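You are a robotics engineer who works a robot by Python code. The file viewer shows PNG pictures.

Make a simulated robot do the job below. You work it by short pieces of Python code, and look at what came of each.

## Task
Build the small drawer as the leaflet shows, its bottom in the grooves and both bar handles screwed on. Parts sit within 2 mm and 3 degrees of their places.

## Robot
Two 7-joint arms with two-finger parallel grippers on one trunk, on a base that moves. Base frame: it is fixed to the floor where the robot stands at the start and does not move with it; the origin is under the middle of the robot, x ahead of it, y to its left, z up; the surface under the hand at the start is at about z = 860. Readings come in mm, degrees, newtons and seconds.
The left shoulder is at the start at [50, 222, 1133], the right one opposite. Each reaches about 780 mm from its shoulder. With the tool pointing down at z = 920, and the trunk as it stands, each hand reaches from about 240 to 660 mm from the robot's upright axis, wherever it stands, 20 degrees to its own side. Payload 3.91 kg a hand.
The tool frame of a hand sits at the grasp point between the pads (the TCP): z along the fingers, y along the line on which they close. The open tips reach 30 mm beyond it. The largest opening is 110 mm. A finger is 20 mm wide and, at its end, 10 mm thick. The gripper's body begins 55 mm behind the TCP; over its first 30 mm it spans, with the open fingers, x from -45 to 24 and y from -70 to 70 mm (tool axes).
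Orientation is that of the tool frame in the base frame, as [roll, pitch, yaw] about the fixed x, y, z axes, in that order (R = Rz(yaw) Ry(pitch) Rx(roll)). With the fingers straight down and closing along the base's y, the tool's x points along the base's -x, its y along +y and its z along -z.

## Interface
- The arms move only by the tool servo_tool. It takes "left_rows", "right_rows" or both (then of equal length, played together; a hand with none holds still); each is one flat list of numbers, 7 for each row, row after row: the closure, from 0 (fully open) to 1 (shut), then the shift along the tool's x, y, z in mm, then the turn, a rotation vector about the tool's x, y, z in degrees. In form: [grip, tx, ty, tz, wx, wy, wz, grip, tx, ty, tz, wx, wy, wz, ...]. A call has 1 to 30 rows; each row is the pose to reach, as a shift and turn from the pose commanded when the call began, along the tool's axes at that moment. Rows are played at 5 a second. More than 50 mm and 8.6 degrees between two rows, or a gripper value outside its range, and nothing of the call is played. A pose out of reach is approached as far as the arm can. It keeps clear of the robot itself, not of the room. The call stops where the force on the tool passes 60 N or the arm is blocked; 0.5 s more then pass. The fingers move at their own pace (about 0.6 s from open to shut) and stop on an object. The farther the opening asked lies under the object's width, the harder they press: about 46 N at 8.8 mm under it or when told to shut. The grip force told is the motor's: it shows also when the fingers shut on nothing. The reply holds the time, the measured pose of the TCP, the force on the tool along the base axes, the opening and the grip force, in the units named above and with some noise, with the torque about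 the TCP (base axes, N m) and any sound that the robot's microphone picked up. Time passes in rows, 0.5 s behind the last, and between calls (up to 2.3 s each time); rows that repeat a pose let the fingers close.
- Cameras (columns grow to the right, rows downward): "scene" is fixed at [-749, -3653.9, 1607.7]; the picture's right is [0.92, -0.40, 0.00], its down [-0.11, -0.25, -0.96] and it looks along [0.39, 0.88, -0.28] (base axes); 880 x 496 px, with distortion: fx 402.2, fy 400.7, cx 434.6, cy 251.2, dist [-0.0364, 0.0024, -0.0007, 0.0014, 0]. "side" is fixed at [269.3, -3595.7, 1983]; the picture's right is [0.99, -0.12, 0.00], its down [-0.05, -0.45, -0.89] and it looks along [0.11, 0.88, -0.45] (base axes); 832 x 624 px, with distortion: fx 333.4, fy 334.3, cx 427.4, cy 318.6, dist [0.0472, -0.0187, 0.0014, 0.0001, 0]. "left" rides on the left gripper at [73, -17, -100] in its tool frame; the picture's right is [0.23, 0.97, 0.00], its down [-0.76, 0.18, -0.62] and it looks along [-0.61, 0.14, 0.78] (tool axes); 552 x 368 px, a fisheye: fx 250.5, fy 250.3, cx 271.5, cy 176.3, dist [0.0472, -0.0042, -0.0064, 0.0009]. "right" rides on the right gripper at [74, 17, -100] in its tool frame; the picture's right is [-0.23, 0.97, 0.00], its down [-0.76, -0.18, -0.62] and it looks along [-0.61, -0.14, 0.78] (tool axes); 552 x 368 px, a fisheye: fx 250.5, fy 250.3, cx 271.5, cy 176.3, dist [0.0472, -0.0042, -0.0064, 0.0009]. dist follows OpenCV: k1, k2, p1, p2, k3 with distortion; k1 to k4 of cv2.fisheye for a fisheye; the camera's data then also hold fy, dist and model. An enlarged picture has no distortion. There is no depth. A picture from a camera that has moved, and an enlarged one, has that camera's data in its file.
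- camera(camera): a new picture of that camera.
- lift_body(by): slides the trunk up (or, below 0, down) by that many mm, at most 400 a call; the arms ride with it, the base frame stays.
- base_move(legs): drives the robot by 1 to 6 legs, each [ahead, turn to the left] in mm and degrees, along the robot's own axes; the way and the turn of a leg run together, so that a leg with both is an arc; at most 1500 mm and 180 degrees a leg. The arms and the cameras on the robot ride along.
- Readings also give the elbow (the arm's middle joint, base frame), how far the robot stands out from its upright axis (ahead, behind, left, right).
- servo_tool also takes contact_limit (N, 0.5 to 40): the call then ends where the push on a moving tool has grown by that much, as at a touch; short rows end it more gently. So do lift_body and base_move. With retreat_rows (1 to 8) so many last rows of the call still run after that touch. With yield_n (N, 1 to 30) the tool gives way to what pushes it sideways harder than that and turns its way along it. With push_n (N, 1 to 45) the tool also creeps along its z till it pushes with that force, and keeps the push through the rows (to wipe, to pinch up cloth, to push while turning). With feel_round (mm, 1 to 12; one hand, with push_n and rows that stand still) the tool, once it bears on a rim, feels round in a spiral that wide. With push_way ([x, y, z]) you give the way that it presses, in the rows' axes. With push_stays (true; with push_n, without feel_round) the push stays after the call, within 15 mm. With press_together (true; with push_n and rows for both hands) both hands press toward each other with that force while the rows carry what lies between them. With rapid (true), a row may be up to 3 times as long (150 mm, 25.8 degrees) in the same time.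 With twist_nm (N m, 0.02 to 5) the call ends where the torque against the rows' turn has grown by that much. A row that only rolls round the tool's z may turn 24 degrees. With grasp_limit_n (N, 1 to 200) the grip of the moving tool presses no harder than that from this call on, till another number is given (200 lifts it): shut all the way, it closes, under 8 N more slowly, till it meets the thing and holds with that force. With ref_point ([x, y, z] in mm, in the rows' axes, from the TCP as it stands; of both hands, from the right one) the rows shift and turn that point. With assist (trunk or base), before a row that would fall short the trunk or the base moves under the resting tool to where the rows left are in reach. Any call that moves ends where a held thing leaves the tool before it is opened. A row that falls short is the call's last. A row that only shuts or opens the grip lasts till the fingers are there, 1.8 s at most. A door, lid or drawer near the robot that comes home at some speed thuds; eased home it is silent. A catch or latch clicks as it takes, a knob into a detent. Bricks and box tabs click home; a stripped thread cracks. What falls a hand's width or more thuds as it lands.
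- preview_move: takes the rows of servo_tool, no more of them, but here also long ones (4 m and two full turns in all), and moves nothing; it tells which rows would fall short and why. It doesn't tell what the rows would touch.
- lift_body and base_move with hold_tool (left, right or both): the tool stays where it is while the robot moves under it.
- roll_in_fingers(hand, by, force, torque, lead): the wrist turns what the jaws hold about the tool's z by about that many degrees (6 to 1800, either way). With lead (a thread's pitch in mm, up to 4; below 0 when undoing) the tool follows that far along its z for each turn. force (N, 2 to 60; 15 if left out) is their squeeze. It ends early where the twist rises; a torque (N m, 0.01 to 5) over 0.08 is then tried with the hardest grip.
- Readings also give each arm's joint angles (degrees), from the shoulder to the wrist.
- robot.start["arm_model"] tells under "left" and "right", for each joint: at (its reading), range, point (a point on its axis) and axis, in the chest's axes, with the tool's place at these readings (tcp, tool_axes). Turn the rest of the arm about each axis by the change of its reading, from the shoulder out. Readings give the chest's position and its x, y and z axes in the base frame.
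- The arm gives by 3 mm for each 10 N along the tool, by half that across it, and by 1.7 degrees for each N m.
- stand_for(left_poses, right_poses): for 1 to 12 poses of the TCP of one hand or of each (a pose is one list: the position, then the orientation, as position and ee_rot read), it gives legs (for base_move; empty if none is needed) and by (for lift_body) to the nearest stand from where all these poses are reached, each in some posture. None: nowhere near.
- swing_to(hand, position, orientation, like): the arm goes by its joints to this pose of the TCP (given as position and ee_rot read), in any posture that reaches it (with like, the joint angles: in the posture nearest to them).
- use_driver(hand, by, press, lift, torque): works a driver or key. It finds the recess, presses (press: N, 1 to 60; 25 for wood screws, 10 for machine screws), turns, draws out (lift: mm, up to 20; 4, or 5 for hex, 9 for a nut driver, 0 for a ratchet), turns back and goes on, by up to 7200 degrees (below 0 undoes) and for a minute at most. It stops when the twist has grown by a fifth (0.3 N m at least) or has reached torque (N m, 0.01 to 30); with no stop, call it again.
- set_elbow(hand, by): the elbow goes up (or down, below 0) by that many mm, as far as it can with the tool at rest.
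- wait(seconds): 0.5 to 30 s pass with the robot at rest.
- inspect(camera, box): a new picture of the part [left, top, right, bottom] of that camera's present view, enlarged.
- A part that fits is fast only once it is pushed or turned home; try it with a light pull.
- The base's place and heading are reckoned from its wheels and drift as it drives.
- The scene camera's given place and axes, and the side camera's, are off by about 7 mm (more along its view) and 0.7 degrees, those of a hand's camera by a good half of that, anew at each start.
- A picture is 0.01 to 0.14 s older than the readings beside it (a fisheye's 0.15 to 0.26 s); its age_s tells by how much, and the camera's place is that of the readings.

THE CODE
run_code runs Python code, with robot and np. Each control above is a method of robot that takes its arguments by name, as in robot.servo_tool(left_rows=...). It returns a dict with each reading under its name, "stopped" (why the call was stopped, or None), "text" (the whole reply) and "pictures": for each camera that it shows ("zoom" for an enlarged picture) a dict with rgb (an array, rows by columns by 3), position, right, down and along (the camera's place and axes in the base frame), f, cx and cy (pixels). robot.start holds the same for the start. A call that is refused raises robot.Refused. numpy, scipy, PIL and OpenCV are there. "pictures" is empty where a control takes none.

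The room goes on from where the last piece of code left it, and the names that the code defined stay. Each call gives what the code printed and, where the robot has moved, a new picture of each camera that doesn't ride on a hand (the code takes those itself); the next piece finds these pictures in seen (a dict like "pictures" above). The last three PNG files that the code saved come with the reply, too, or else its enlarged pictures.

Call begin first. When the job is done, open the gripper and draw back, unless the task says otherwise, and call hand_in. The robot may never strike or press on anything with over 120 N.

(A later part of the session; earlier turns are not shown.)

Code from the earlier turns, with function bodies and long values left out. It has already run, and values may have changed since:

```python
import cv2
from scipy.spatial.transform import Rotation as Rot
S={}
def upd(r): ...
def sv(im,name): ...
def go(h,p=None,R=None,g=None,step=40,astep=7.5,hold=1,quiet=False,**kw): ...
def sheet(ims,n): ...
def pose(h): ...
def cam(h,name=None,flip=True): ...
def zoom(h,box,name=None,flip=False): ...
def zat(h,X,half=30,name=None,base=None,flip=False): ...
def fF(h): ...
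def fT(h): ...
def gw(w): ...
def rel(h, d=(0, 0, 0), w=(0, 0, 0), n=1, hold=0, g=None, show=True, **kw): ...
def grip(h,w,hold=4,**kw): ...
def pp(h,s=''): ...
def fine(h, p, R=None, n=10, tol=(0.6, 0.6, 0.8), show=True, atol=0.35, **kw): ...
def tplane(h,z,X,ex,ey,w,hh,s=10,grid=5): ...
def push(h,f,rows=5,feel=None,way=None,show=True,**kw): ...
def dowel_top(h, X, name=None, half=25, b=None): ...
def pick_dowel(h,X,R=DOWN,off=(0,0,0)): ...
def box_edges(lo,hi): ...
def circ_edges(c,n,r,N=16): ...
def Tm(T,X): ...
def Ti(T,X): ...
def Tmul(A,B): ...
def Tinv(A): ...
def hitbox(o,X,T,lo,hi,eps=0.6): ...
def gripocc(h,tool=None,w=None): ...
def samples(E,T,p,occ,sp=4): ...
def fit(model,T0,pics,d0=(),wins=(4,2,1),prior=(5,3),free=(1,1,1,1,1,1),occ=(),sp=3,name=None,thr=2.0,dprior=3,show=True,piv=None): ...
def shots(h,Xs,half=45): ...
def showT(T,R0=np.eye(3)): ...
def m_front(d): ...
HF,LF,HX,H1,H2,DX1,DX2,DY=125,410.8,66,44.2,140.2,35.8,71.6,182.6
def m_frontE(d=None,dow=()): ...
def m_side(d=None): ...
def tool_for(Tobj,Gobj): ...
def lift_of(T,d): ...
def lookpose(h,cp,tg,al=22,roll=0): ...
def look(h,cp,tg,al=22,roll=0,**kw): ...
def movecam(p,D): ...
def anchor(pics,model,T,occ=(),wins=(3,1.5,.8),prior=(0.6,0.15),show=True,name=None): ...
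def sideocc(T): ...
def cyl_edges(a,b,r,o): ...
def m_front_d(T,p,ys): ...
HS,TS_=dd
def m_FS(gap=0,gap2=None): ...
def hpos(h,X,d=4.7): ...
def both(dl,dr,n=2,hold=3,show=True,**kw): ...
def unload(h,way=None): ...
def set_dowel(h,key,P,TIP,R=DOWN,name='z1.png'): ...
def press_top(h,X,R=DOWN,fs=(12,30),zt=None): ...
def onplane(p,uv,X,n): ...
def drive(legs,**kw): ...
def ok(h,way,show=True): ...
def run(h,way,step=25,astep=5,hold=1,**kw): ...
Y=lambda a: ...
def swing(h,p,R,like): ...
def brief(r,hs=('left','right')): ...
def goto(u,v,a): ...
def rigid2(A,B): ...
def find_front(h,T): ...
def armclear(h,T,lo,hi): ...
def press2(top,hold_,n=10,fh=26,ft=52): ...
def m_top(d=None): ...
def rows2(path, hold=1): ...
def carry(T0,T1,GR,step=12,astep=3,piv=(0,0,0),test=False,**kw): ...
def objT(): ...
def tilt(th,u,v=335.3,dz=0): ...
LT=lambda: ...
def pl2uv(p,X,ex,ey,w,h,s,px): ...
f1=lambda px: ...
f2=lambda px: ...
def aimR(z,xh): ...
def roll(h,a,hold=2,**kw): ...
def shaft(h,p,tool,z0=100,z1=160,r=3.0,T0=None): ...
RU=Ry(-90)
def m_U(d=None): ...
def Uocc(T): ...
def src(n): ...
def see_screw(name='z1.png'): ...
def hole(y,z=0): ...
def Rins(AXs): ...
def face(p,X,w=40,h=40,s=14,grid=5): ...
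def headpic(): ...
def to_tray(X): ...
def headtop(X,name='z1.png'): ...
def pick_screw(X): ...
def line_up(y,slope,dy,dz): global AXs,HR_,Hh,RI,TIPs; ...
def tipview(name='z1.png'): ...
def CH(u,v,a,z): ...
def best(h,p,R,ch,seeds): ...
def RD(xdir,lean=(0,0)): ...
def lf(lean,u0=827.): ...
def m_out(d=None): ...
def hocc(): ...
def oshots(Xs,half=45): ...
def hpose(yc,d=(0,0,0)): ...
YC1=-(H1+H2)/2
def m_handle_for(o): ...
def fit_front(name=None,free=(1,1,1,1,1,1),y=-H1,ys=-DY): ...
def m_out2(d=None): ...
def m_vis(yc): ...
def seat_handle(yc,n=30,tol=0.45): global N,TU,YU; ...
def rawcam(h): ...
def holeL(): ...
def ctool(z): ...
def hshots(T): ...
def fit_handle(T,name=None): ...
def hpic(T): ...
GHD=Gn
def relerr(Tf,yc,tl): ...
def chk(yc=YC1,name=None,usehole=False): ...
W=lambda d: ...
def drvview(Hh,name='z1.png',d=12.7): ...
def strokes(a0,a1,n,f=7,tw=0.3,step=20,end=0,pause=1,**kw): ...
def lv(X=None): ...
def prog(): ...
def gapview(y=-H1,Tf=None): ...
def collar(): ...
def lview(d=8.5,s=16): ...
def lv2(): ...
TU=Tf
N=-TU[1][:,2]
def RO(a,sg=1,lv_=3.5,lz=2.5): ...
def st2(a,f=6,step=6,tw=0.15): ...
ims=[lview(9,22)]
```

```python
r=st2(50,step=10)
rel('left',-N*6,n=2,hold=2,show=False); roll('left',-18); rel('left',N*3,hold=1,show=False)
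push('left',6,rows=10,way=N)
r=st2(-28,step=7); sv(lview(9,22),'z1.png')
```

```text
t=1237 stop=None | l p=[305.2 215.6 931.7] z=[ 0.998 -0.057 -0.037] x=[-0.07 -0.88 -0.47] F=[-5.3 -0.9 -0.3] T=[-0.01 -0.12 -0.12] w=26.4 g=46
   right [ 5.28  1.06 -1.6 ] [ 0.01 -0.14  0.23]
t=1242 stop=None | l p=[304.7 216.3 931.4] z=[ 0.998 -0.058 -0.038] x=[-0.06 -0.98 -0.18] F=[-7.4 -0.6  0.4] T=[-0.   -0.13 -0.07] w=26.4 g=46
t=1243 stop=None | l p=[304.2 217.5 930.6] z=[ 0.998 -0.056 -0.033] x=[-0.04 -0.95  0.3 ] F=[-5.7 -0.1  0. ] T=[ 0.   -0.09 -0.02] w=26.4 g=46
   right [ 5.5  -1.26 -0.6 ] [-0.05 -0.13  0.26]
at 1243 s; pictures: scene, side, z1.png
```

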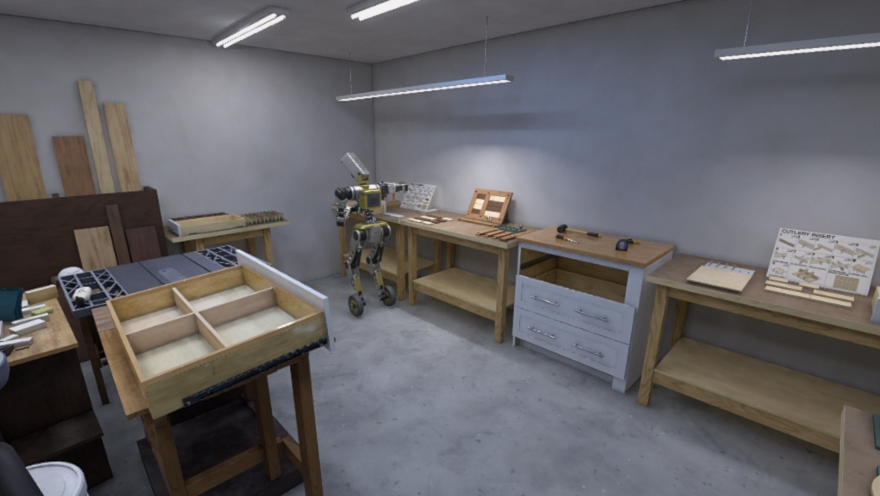

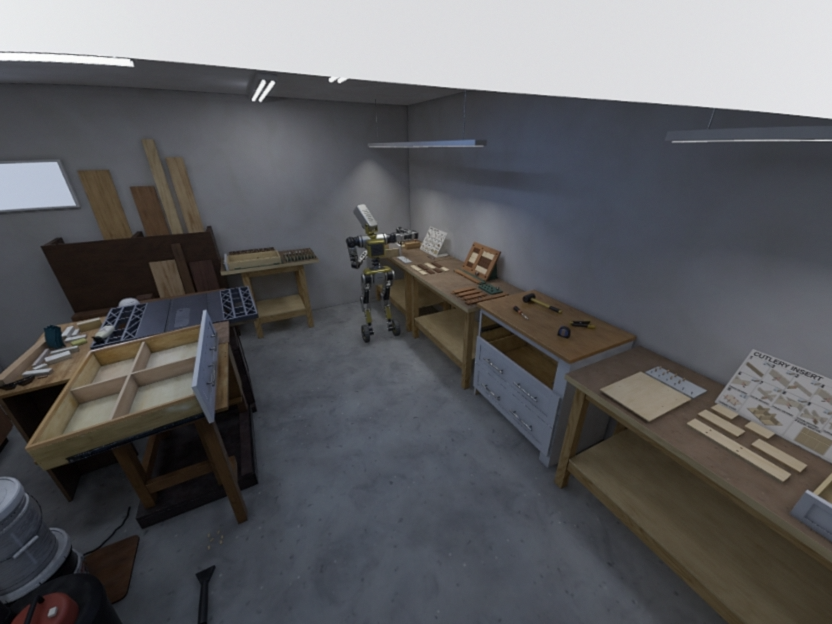

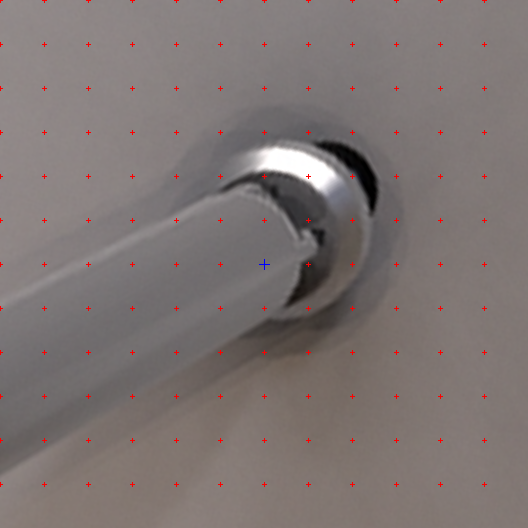

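```python
def walk(a=45,lift=7.5,n=2):
    rows=[]; k=int(np.ceil(a/16)); kb=int(np.ceil(a/23))
    for c in range(n):
        for i in list(range(1,k+1))+[k]: rows+=[1.,0,0,0,0,0,a*i/k]
        for i in range(2): rows+=[1.,0,0,-lift,0,0,float(a)]
        for i in list(range(1,kb+1))+[kb]: rows+=[1.,0,0,-lift,0,0,a*(1-i/kb)]
        for z in (-lift/3,0,0): rows+=[1.,0,0,z,0,0,0]
    return upd(robot.servo_tool(left_rows=[float(x) for x in rows]))
ims=[]
for i in range(4):
    r=walk(); brief(r,('left',)); ims.append(lview(9,16))
    if r['stopped']: break
sv(np.hstack(ims),'z1.png')
```

```text
t=1248 stop=None | l p=[303.9 216.2 932.2] z=[ 0.997 -0.061 -0.04 ] x=[-0.05 -0.95  0.3 ] F=[-10.4  -0.2  -0.3] T=[-0.04 -0.01 -0.08] w=26.4 g=45
t=1253 stop=None | l p=[303.3 216.9 931.9] z=[ 0.998 -0.055 -0.037] x=[-0.04 -0.95  0.3 ] F=[-10.5  -0.8  -1. ] T=[ 0.02  0.   -0.05] w=26.4 g=46
t=1258 stop=None | l p=[302.4 216.  932.8] z=[ 0.997 -0.058 -0.042] x=[-0.04 -0.95  0.3 ] F=[-9.   0.1 -0.4] T=[-0.02 -0.05 -0.12] w=26.4 g=46
t=1263 stop=None | l p=[302.8 216.1 932.9] z=[ 0.997 -0.059 -0.043] x=[-0.04 -0.95  0.3 ] F=[-9.2 -1.2 -0.1] T=[-0.03 -0.08 -0.13] w=26.4 g=46
at 1263 s; pictures: scene, side, z1.png
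```

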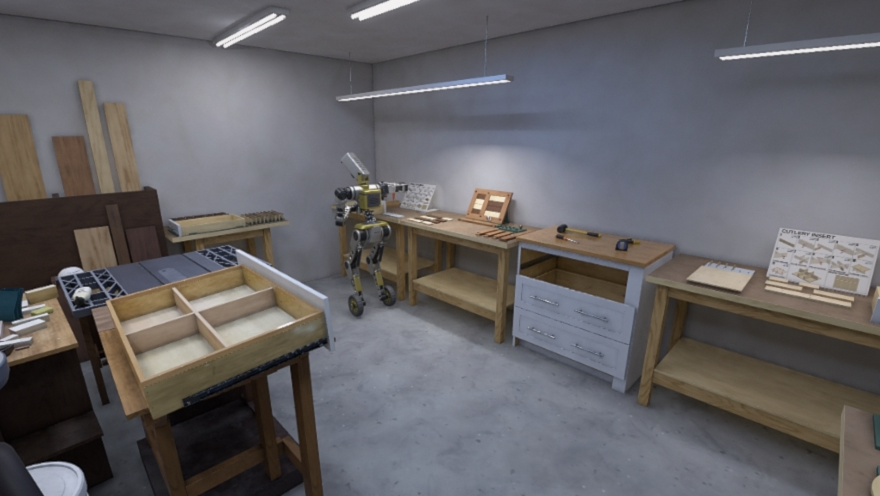

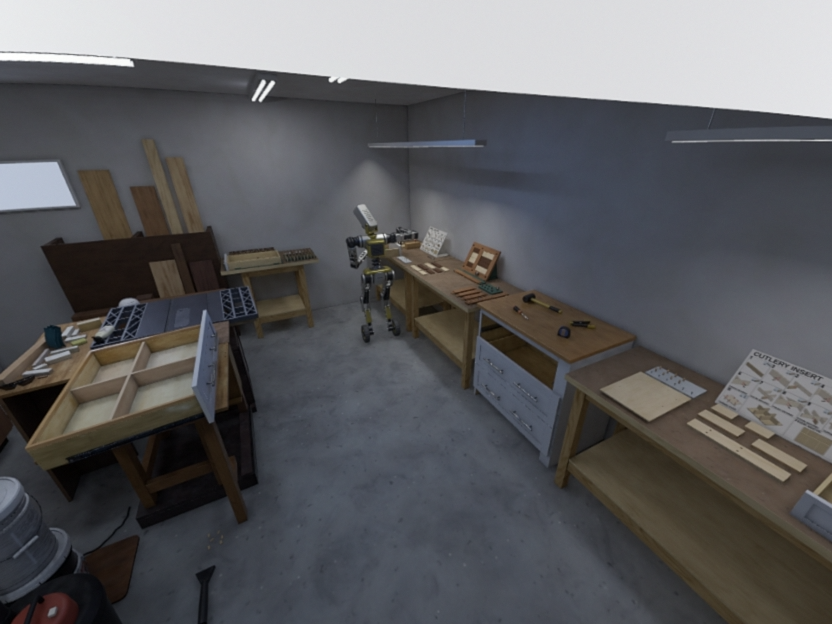

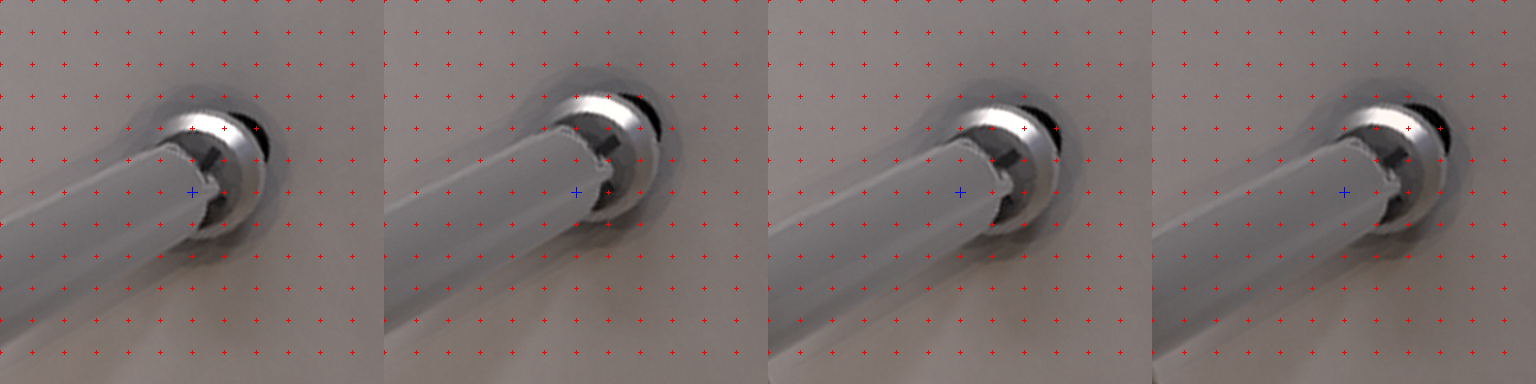

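```python
rel('left',-N*18,n=3,hold=2,show=False); i1=lview(9,22)
rel('right',N*3.5,n=2,hold=3); i2=lview(9,22)
sv(np.hstack([i1,i2]),'z1.png')
```

```text
t=1266 stop=None | r p=[528.1 255.2 952.4] z=[-0.002  0.003 -1.   ] x=[-0.01  1.    0.  ] F=[ 0.1 -0.6 -0.8] T=[-0.03  0.03  0.02] w=10.8 g=46
at 1266 s; pictures: scene, side, z1.png
```

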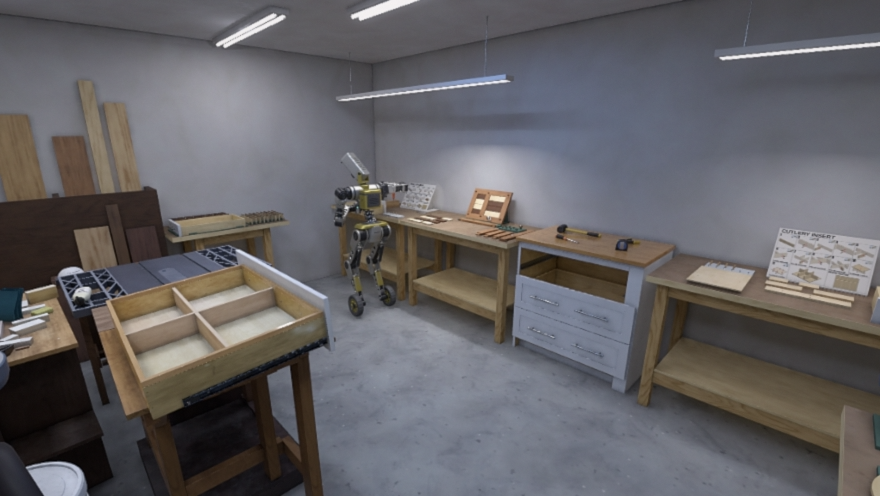

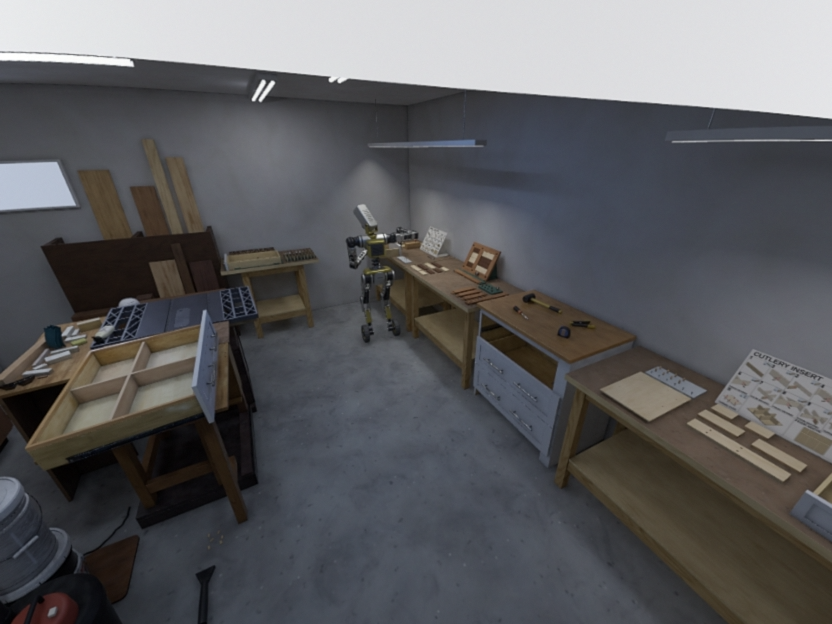

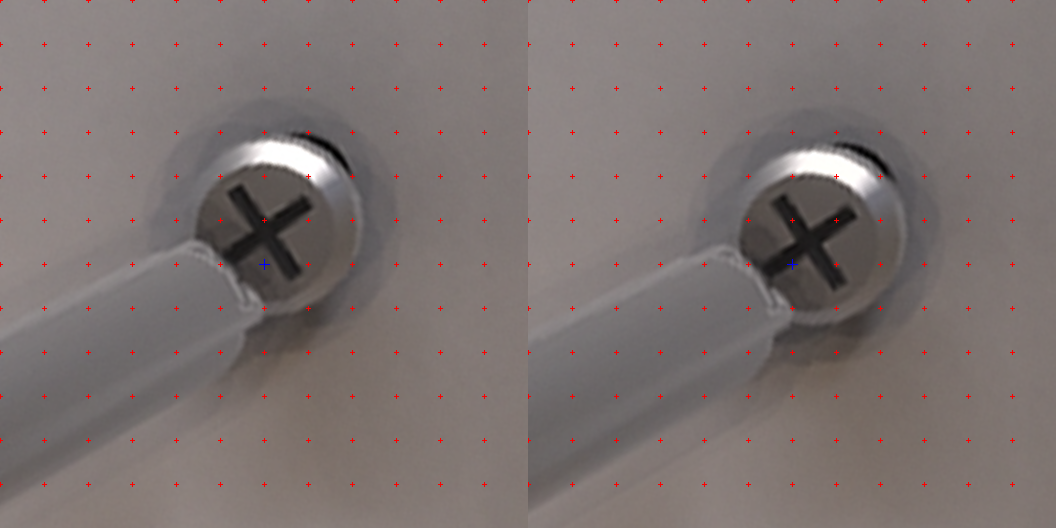

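```python
rel('left',-N*90,n=4,hold=2,show=False)
o,w,Tf=chk(name='z1.png'); TU=Tf; N=-TU[1][:,2]; YU=TU[1][:,1]; showT(TU,RU)
Gn=fit_handle(Tmul(ctool(cam('right')),GHD),'z2.png'); print(Gn[0]-GHD[0],np.degrees(Rot.from_matrix(Gn[1]@GHD[1].T).as_rotvec()))
sv(gapview(),'z3.png')
```

```text
fit n=262 med=0.03 in0.4=95% dx [ 0.97 -1.33 -0.51] dw [-0.02 -0.03 -0.09] dims []
near (gap,v,z) [2.39 1.57 0.64] far [2.84 1.57 0.74] turn [-0.06  0.26  0.27]
T [478.26 345.5  856.83] [-0.1  -0.11  0.15]
fit n=183 med=0.05 in0.4=99% dx [ 0.01 -0.21 -0.08] dw [-0.5   0.16  0.06] dims []
[-0.21  0.01  0.08] [ 0.16 -0.49 -0.06]
at 1267 s; pictures: scene, side, z1.png, z2.png, z3.png
```

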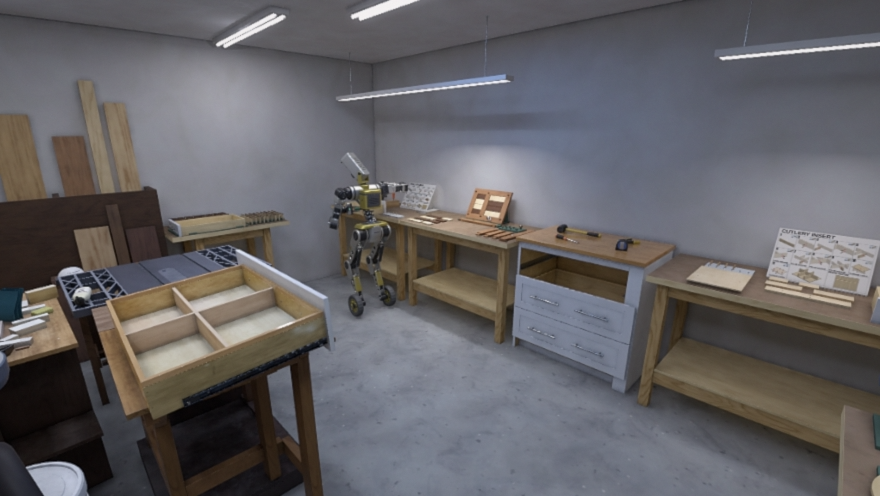

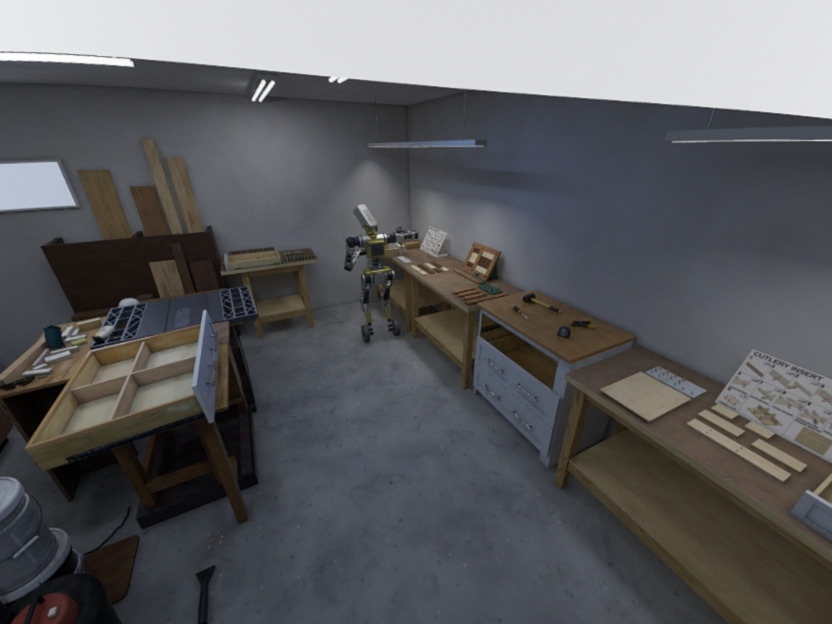

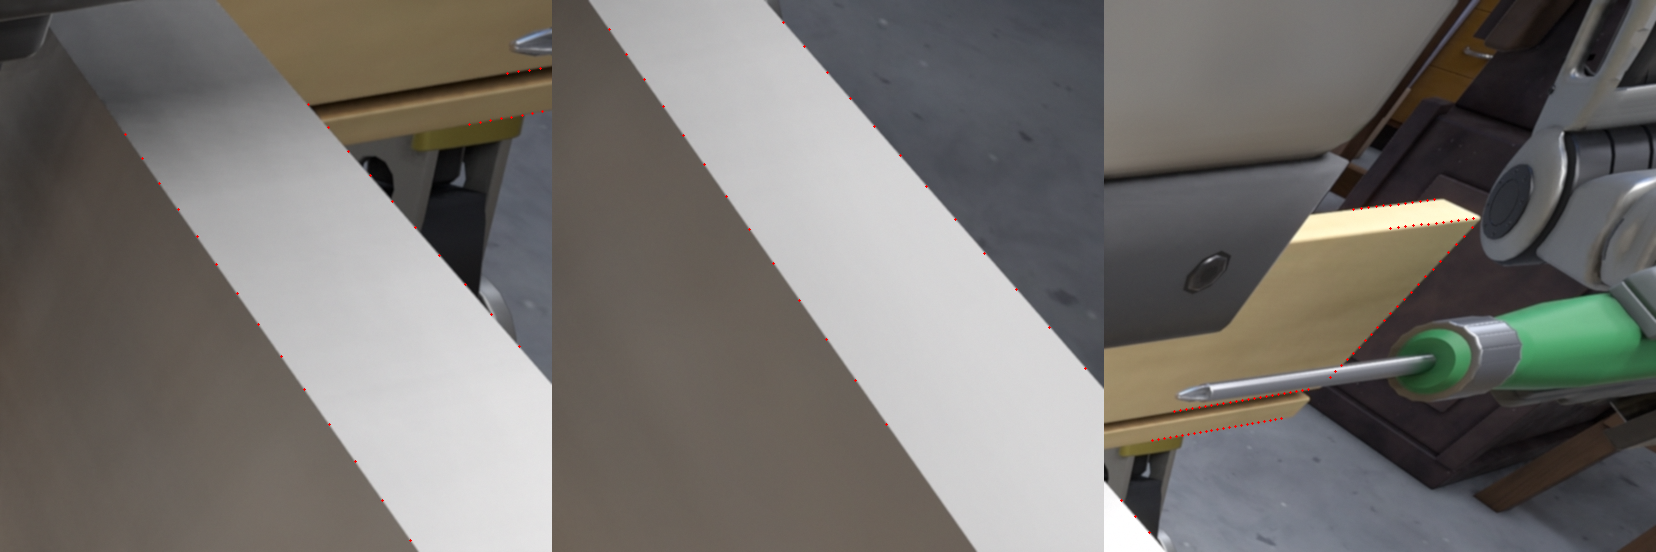

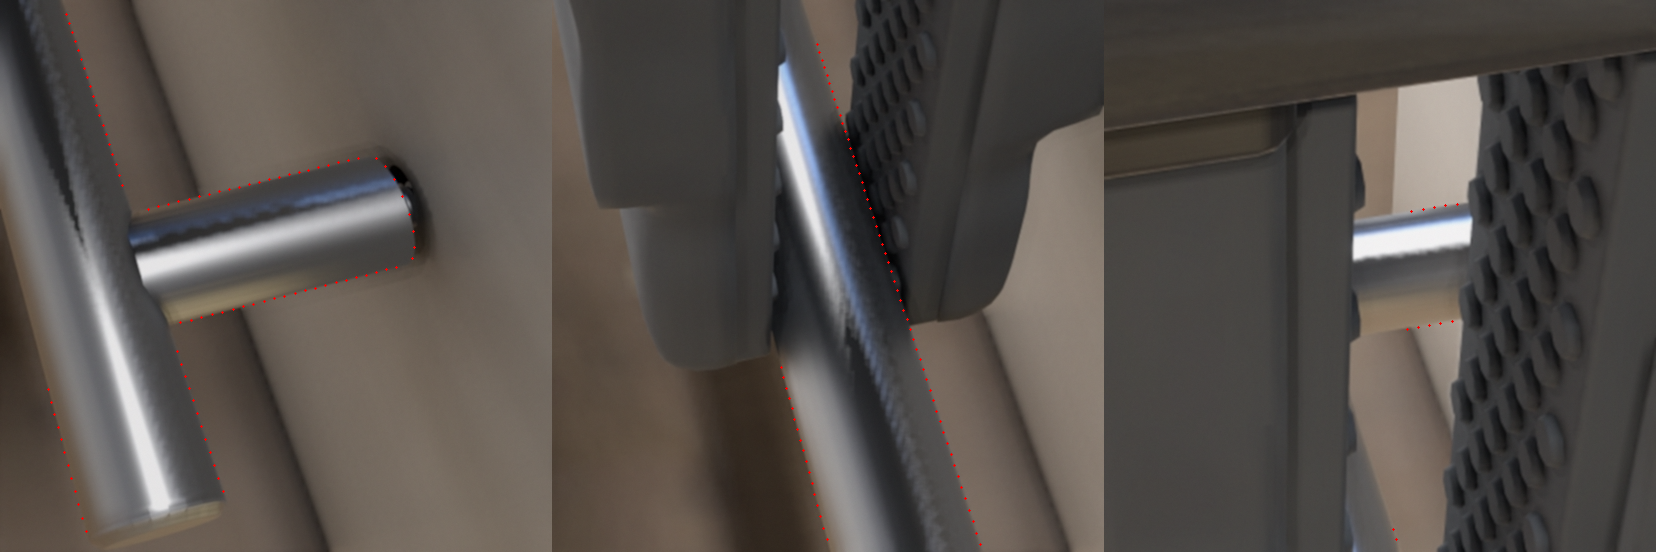

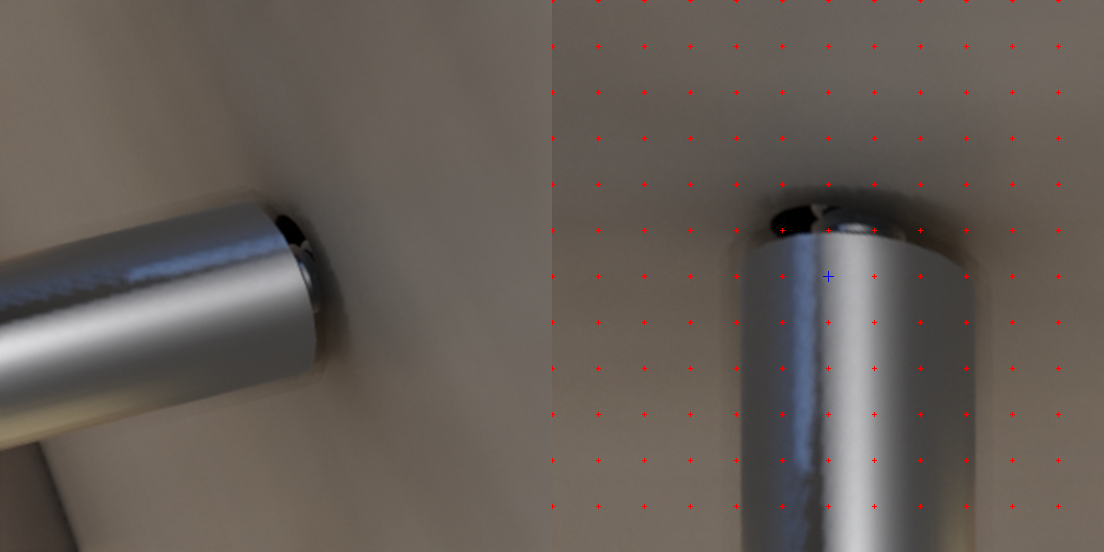

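```python
GHD=Gn
def centre(yc=YC1,gap=0.5,n=5,tol=0.35):
    global TU,N,YU
    for i in range(n):
        o,w,Tf=chk(yc); TU=Tf; N=-TU[1][:,2]; YU=TU[1][:,1]; e=(o[0]+o[1])/2-[gap,0,0]
        if abs(e[1])<tol and abs(e[2])<tol and abs(e[0])<0.9 and abs(w[0])<0.3: return o
        ww=np.array([-w[0],0,0]) if abs(w[0])>0.2 else np.zeros(3)
        rel('right',W((2.5,0,0)),hold=1,show=False); rel('right',W(-e-[2.5,0,0]),ww,hold=3,show=False,ref_point=[float(x) for x in Tm(GHD,(0,0,0))])
    return chk(yc)[0]
o=centre()
```

```text
near (gap,v,z) [2.32 1.21 0.13] far [2.82 1.22 1.01] turn [-0.53  0.43  0.3 ]
near (gap,v,z) [ 0.45 -0.11  0.22] far [ 0.92 -0.11 -0.09] turn [0.19 0.49 0.28]
at 1268 s; pictures: scene, side, 2338_zoom.png, 2339_zoom.png, 2340_zoom.png
```

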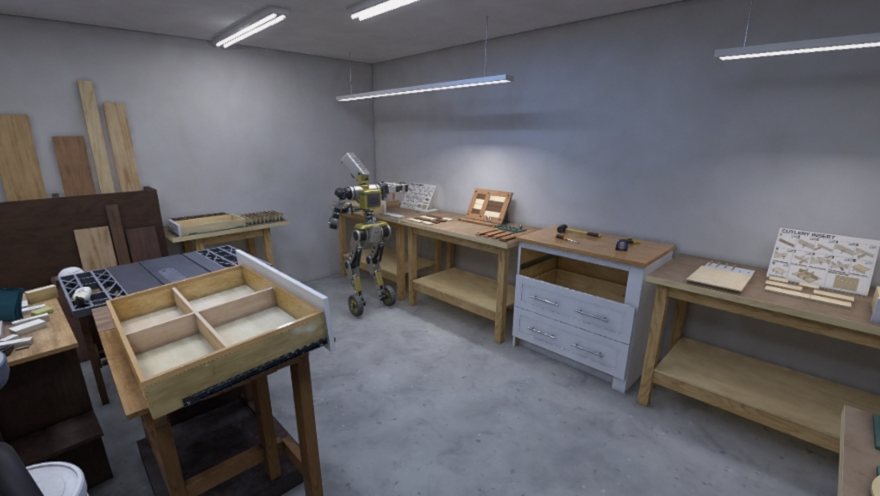

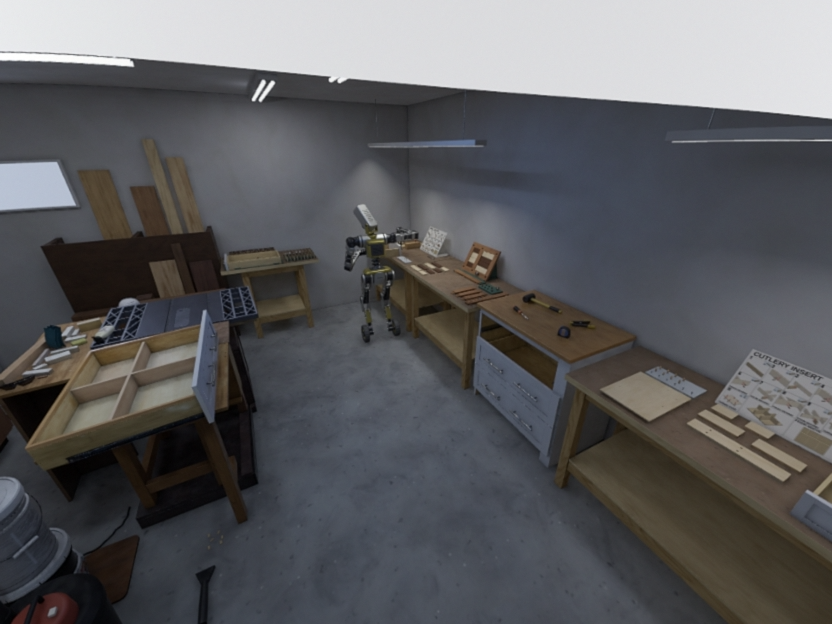

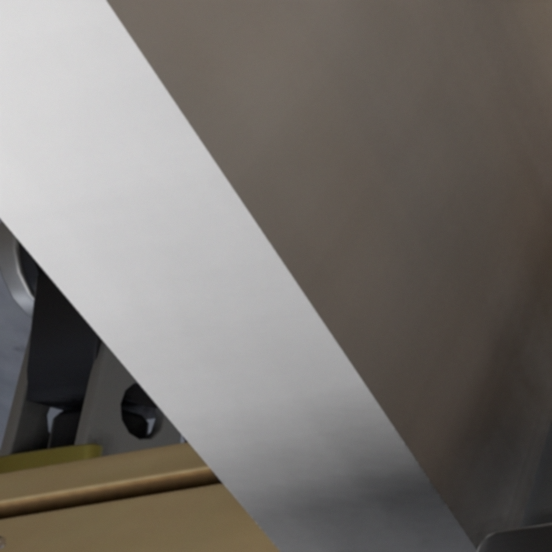

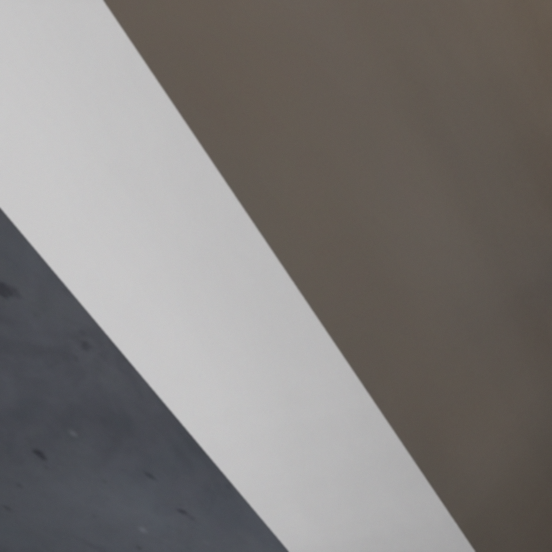

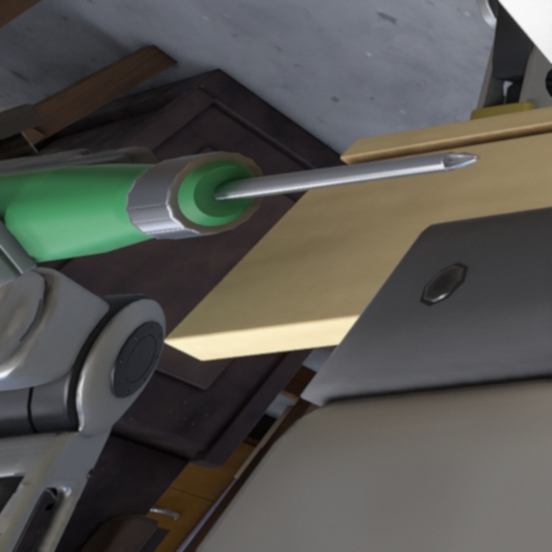

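```python
DT=np.array([0,0,167.]); DL=np.array([0,1.4,1.4]); Hh=hole(-H2)
R=RO(-38,1,8,3)
way=[(Hh+DL-N*50-R@DT,R)]
if ok('left',way):
    run('left',way,hold=2)
    go('left',Hh+DL-N*9.5-R@(DT+[0,0,5]),R,step=3,hold=2,contact_limit=2.5)
    sv(np.hstack([lview(9.5,22),cv2.resize(cam('left')['rgb'],(792,528))]),'z1.png'); z=zat('right',Tm(TU,(HS-30,-DY,230)),60,'z3.png',flip=True)
```

```text
every row is in reach
t=1270 stop=None | l p=[265.2 230.2 933.6] z=[ 0.99  -0.131 -0.053] x=[-0.07 -0.78  0.62] F=[-0.3 -0.3 -1.6] T=[-0.01  0.   -0.01] w=26.4 g=46
[24.1, -0.6, -39.3, 89.7, 89.3, -57.9, 62.3]
t=1273 stop=None | l p=[298.6 231.8 935.9] z=[ 0.989 -0.14  -0.048] x=[-0.08 -0.78  0.62] F=[ 0.6  0.1 -0.8] T=[-0.02  0.04 -0.03] w=26.4 g=47
at 1273 s; pictures: scene, side, z1.png, z3.png
```

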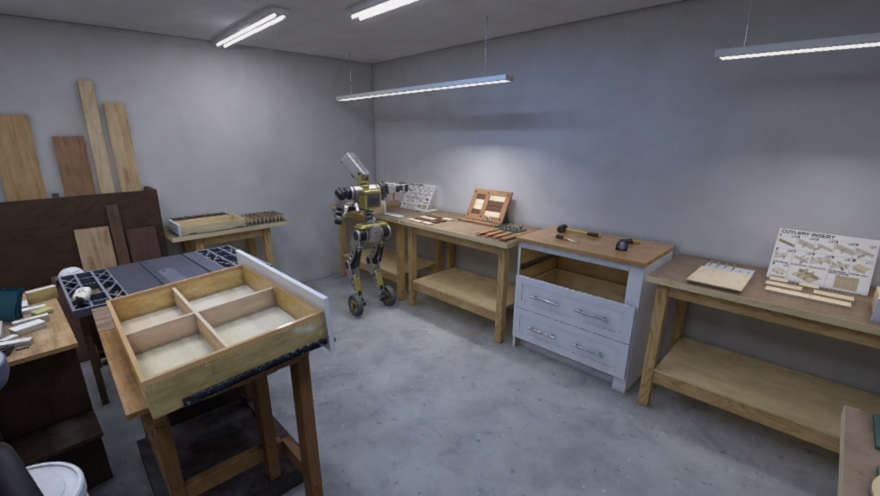

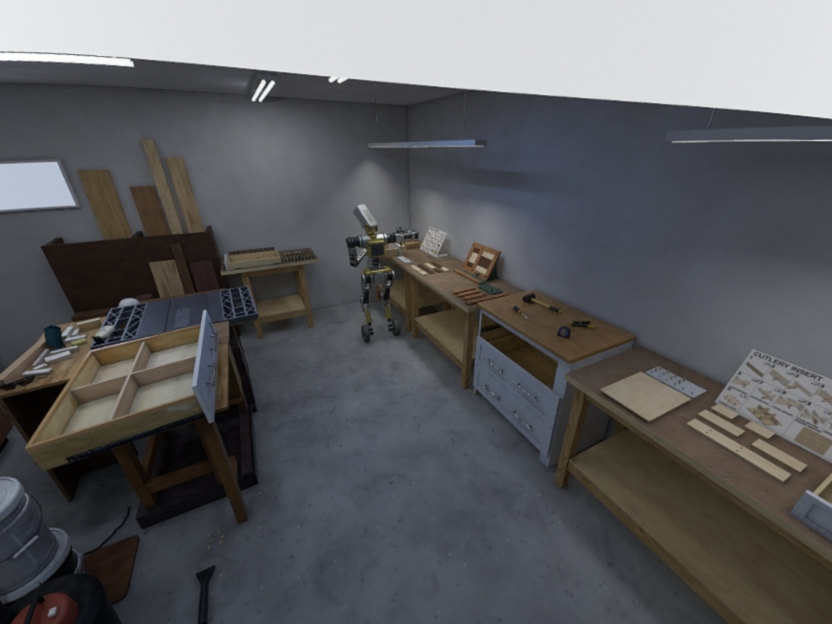

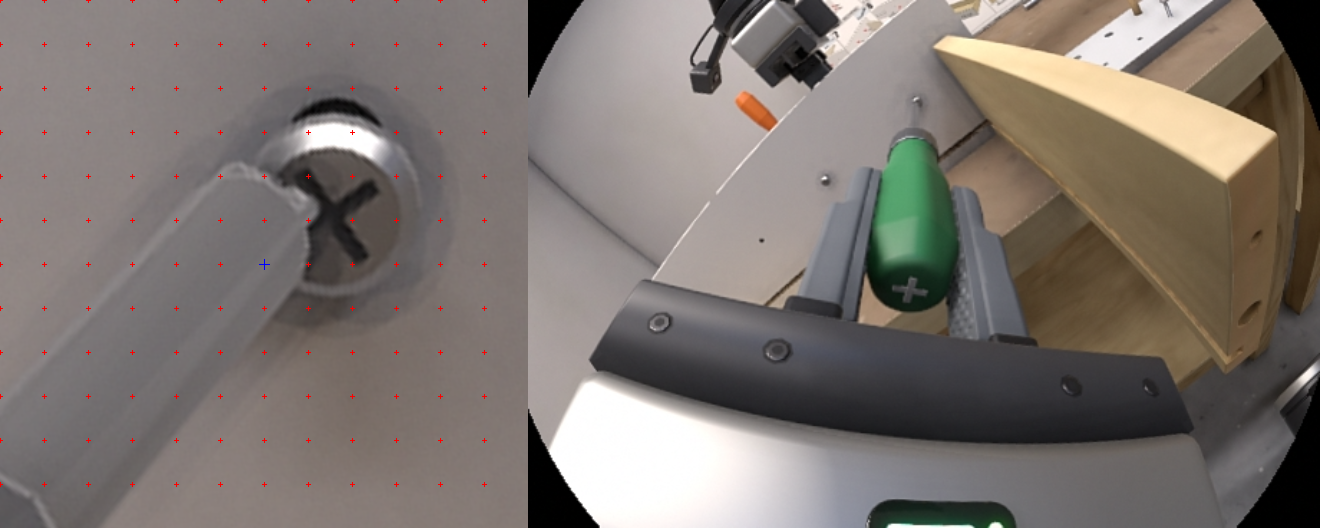

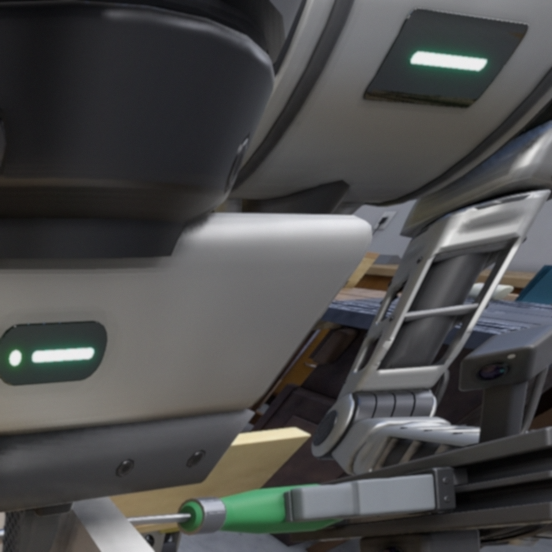

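```python
rel('left',W((1.5,-1.4,-2.0)),hold=3,show=False)
push('left',5,rows=12); ims=[lview(8,22)]
def st3(a,f=6,step=8,tw=0.15):
    r=strokes(0,a,1,f=f,tw=tw,step=step,end=None); brief(r,('left',)); print('   right',fF('right'),fT('right')); return r
for a in (30,45,20):
    r=st3(a)
    if r['stopped']: break
    if a==30: ims.append(lview(8,22))
sv(np.hstack(ims),'z1.png'); cam('left','z2.png',flip=False); z=zat('right',Tm(TU,(HS-30,-DY,230)),60,'z3.png',flip=True)
```

```text
t=1277 stop=None | l p=[308.4 228.6 932.7] z=[ 0.989 -0.139 -0.046] x=[-0.08 -0.78  0.62] F=[-5.3  0.7 -1.4] T=[ 0.01  0.01 -0.02] w=26.4 g=46
t=1278 stop=None | l p=[308.8 229.  933.1] z=[ 0.989 -0.139 -0.047] x=[-0.13 -0.98  0.15] F=[-5.9  0.2  0.2] T=[0.   0.04 0.03] w=26.4 g=46
   right [ 4.7   0.63 -1.6 ] [ 0.   -0.14  0.24]
t=1280 stop=None | l p=[308.7 229.4 932.4] z=[ 0.988 -0.147 -0.041] x=[-0.14 -0.79 -0.59] F=[-5.3  1.  -0.2] T=[-0.04 -0.11 -0.1 ] w=26.4 g=46
   right [ 6.4  1.5 -1.3] [ 0.01 -0.2   0.22]
t=1281 stop=None | l p=[309.6 229.2 934.2] z=[ 0.988 -0.147 -0.042] x=[-0.12 -0.54 -0.83] F=[-7.2  0.2  0.9] T=[-0.01 -0.14 -0.1 ] w=26.4 g=46
   right [ 6.09  1.83 -2.4 ] [ 0.04 -0.13  0.25]
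at 1281 s; pictures: scene, side, z1.png, z2.png, z3.png
```

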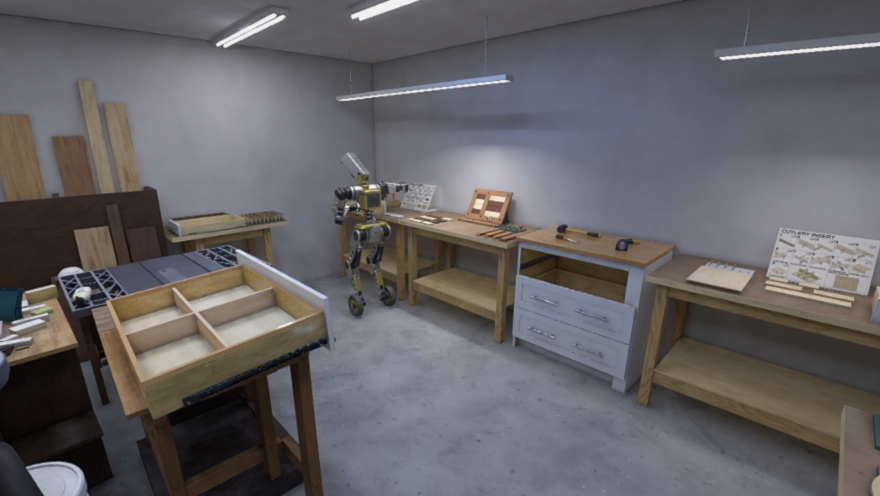

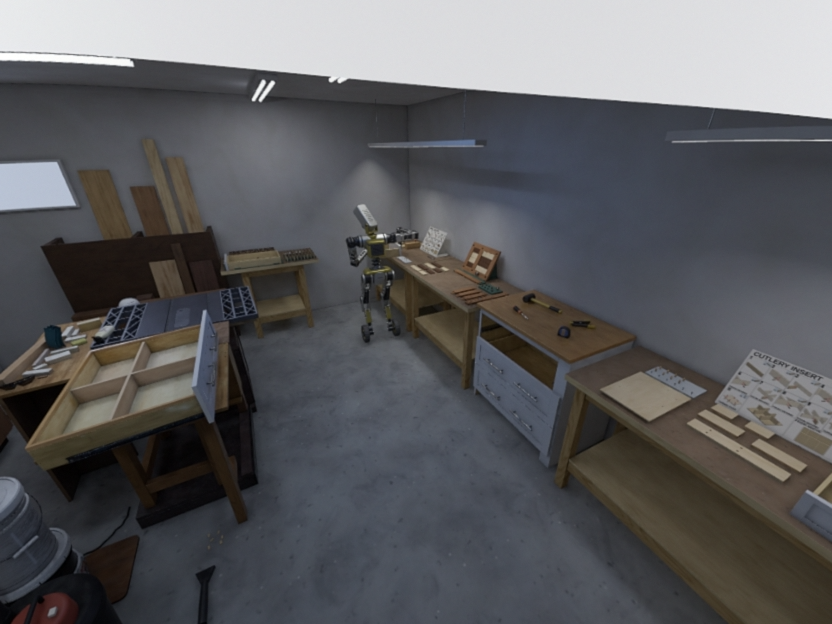

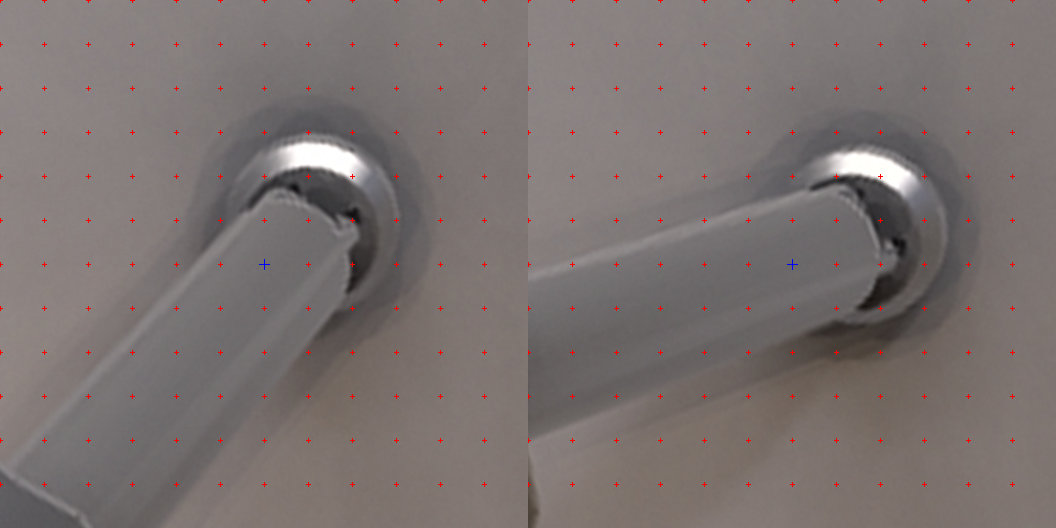

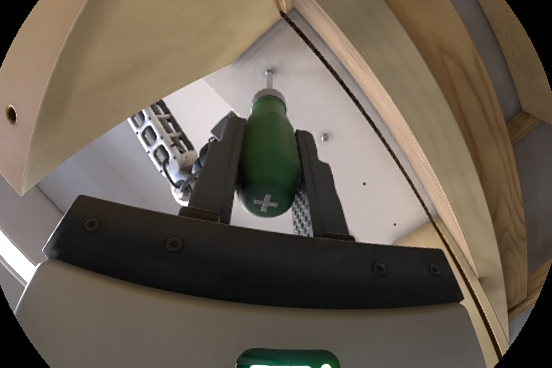

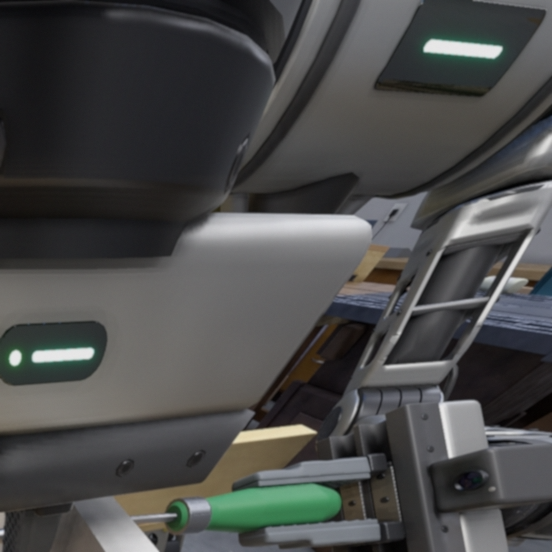

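```python
def cycle(a=99,lift=8,f=6,tw=0.15,pic=False):
    k=int(np.ceil(a/23)); rows=[1.,0,0,-lift,0,0,0]*2
    for i in list(range(1,k+1))+[k]: rows+=[1.,0,0,-lift,0,0,-a*i/k]
    for z in (-lift/2,-0.8,-0.8): rows+=[1.,0,0,z,0,0,-a]
    r=upd(robot.servo_tool(left_rows=[float(x) for x in rows]))
    if r['stopped']: brief(r); return r,None
    im=lview(6,14) if pic else None; F0=fF('left'); u0=pose('left')[0]@N
    k=int(np.ceil(a/15)); rows=[1.,0,0,0,0,0,0]
    for i in list(range(1,k+1))+[k]: rows+=[1.,0,0,0,0,0,a*i/k]
    r=upd(robot.servo_tool(left_rows=[float(x) for x in rows],push_n=f,twist_nm=tw))
    print('u0 %.1f F0 %.1f | u %.1f d %.1f'%(u0,F0[0],pose('left')[0]@N,(pose('right')[0]-pose('left')[0])@N),'FL',fF('left'),'TL',fT('left'),'FR',fF('right'),'j7',S['left_joint angles'][6],r['stopped'] or '')
    return r,im
ims=[]
for i in range(8):
    r,im=cycle(pic=True); ims.append(im)
    if r['stopped']: break
sv(sheet(ims,4),'z1.png')
```

```text
u0 308.8 F0 -8.0 | u 310.0 d 220.3 FL [-4.55  1.23  1.  ] TL [-0.02 -0.17 -0.09] FR [ 5.97  2.08 -1.3 ] j7 -34.9 
u0 309.9 F0 -5.4 | u 311.1 d 219.6 FL [-6.17  0.01  0.4 ] TL [-0.02 -0.1  -0.1 ] FR [ 5.91  2.21 -1.6 ] j7 -35.1 
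u0 309.2 F0 -8.6 | u 310.1 d 220.2 FL [-6.24 -0.18  0.9 ] TL [-0.03 -0.11 -0.15] FR [ 5.63 -0.03 -0.8 ] j7 -35.3 
u0 309.8 F0 -3.1 | u 310.6 d 219.7 FL [-5.67 -0.38 -0.2 ] TL [-0.01 -0.02 -0.13] FR [ 6.07  1.19 -0.6 ] j7 -34.9 
u0 311.0 F0 -5.6 | u 310.2 d 220.3 FL [-6.17  1.18  1.2 ] TL [-0.07 -0.11 -0.08] FR [ 4.96  1.07 -1.  ] j7 -35.2 
u0 310.2 F0 -5.5 | u 310.3 d 220.3 FL [-6.22  0.45  0.8 ] TL [-0.03 -0.15 -0.14] FR [ 5.7   1.33 -1.6 ] j7 -35.5 
u0 309.5 F0 -6.1 | u 310.3 d 220.1 FL [-4.57 -0.57  1.  ] TL [-0.01 -0.03 -0.16] FR [ 5.24  0.65 -1.1 ] j7 -35.2 
u0 310.1 F0 -5.0 | u 310.8 d 220.2 FL [-7.03  0.86  0.5 ] TL [-0.04 -0.12 -0.2 ] FR [ 5.02  1.79 -1.1 ] j7 -34.8
at 1317 s; pictures: scene, side, z1.png
```

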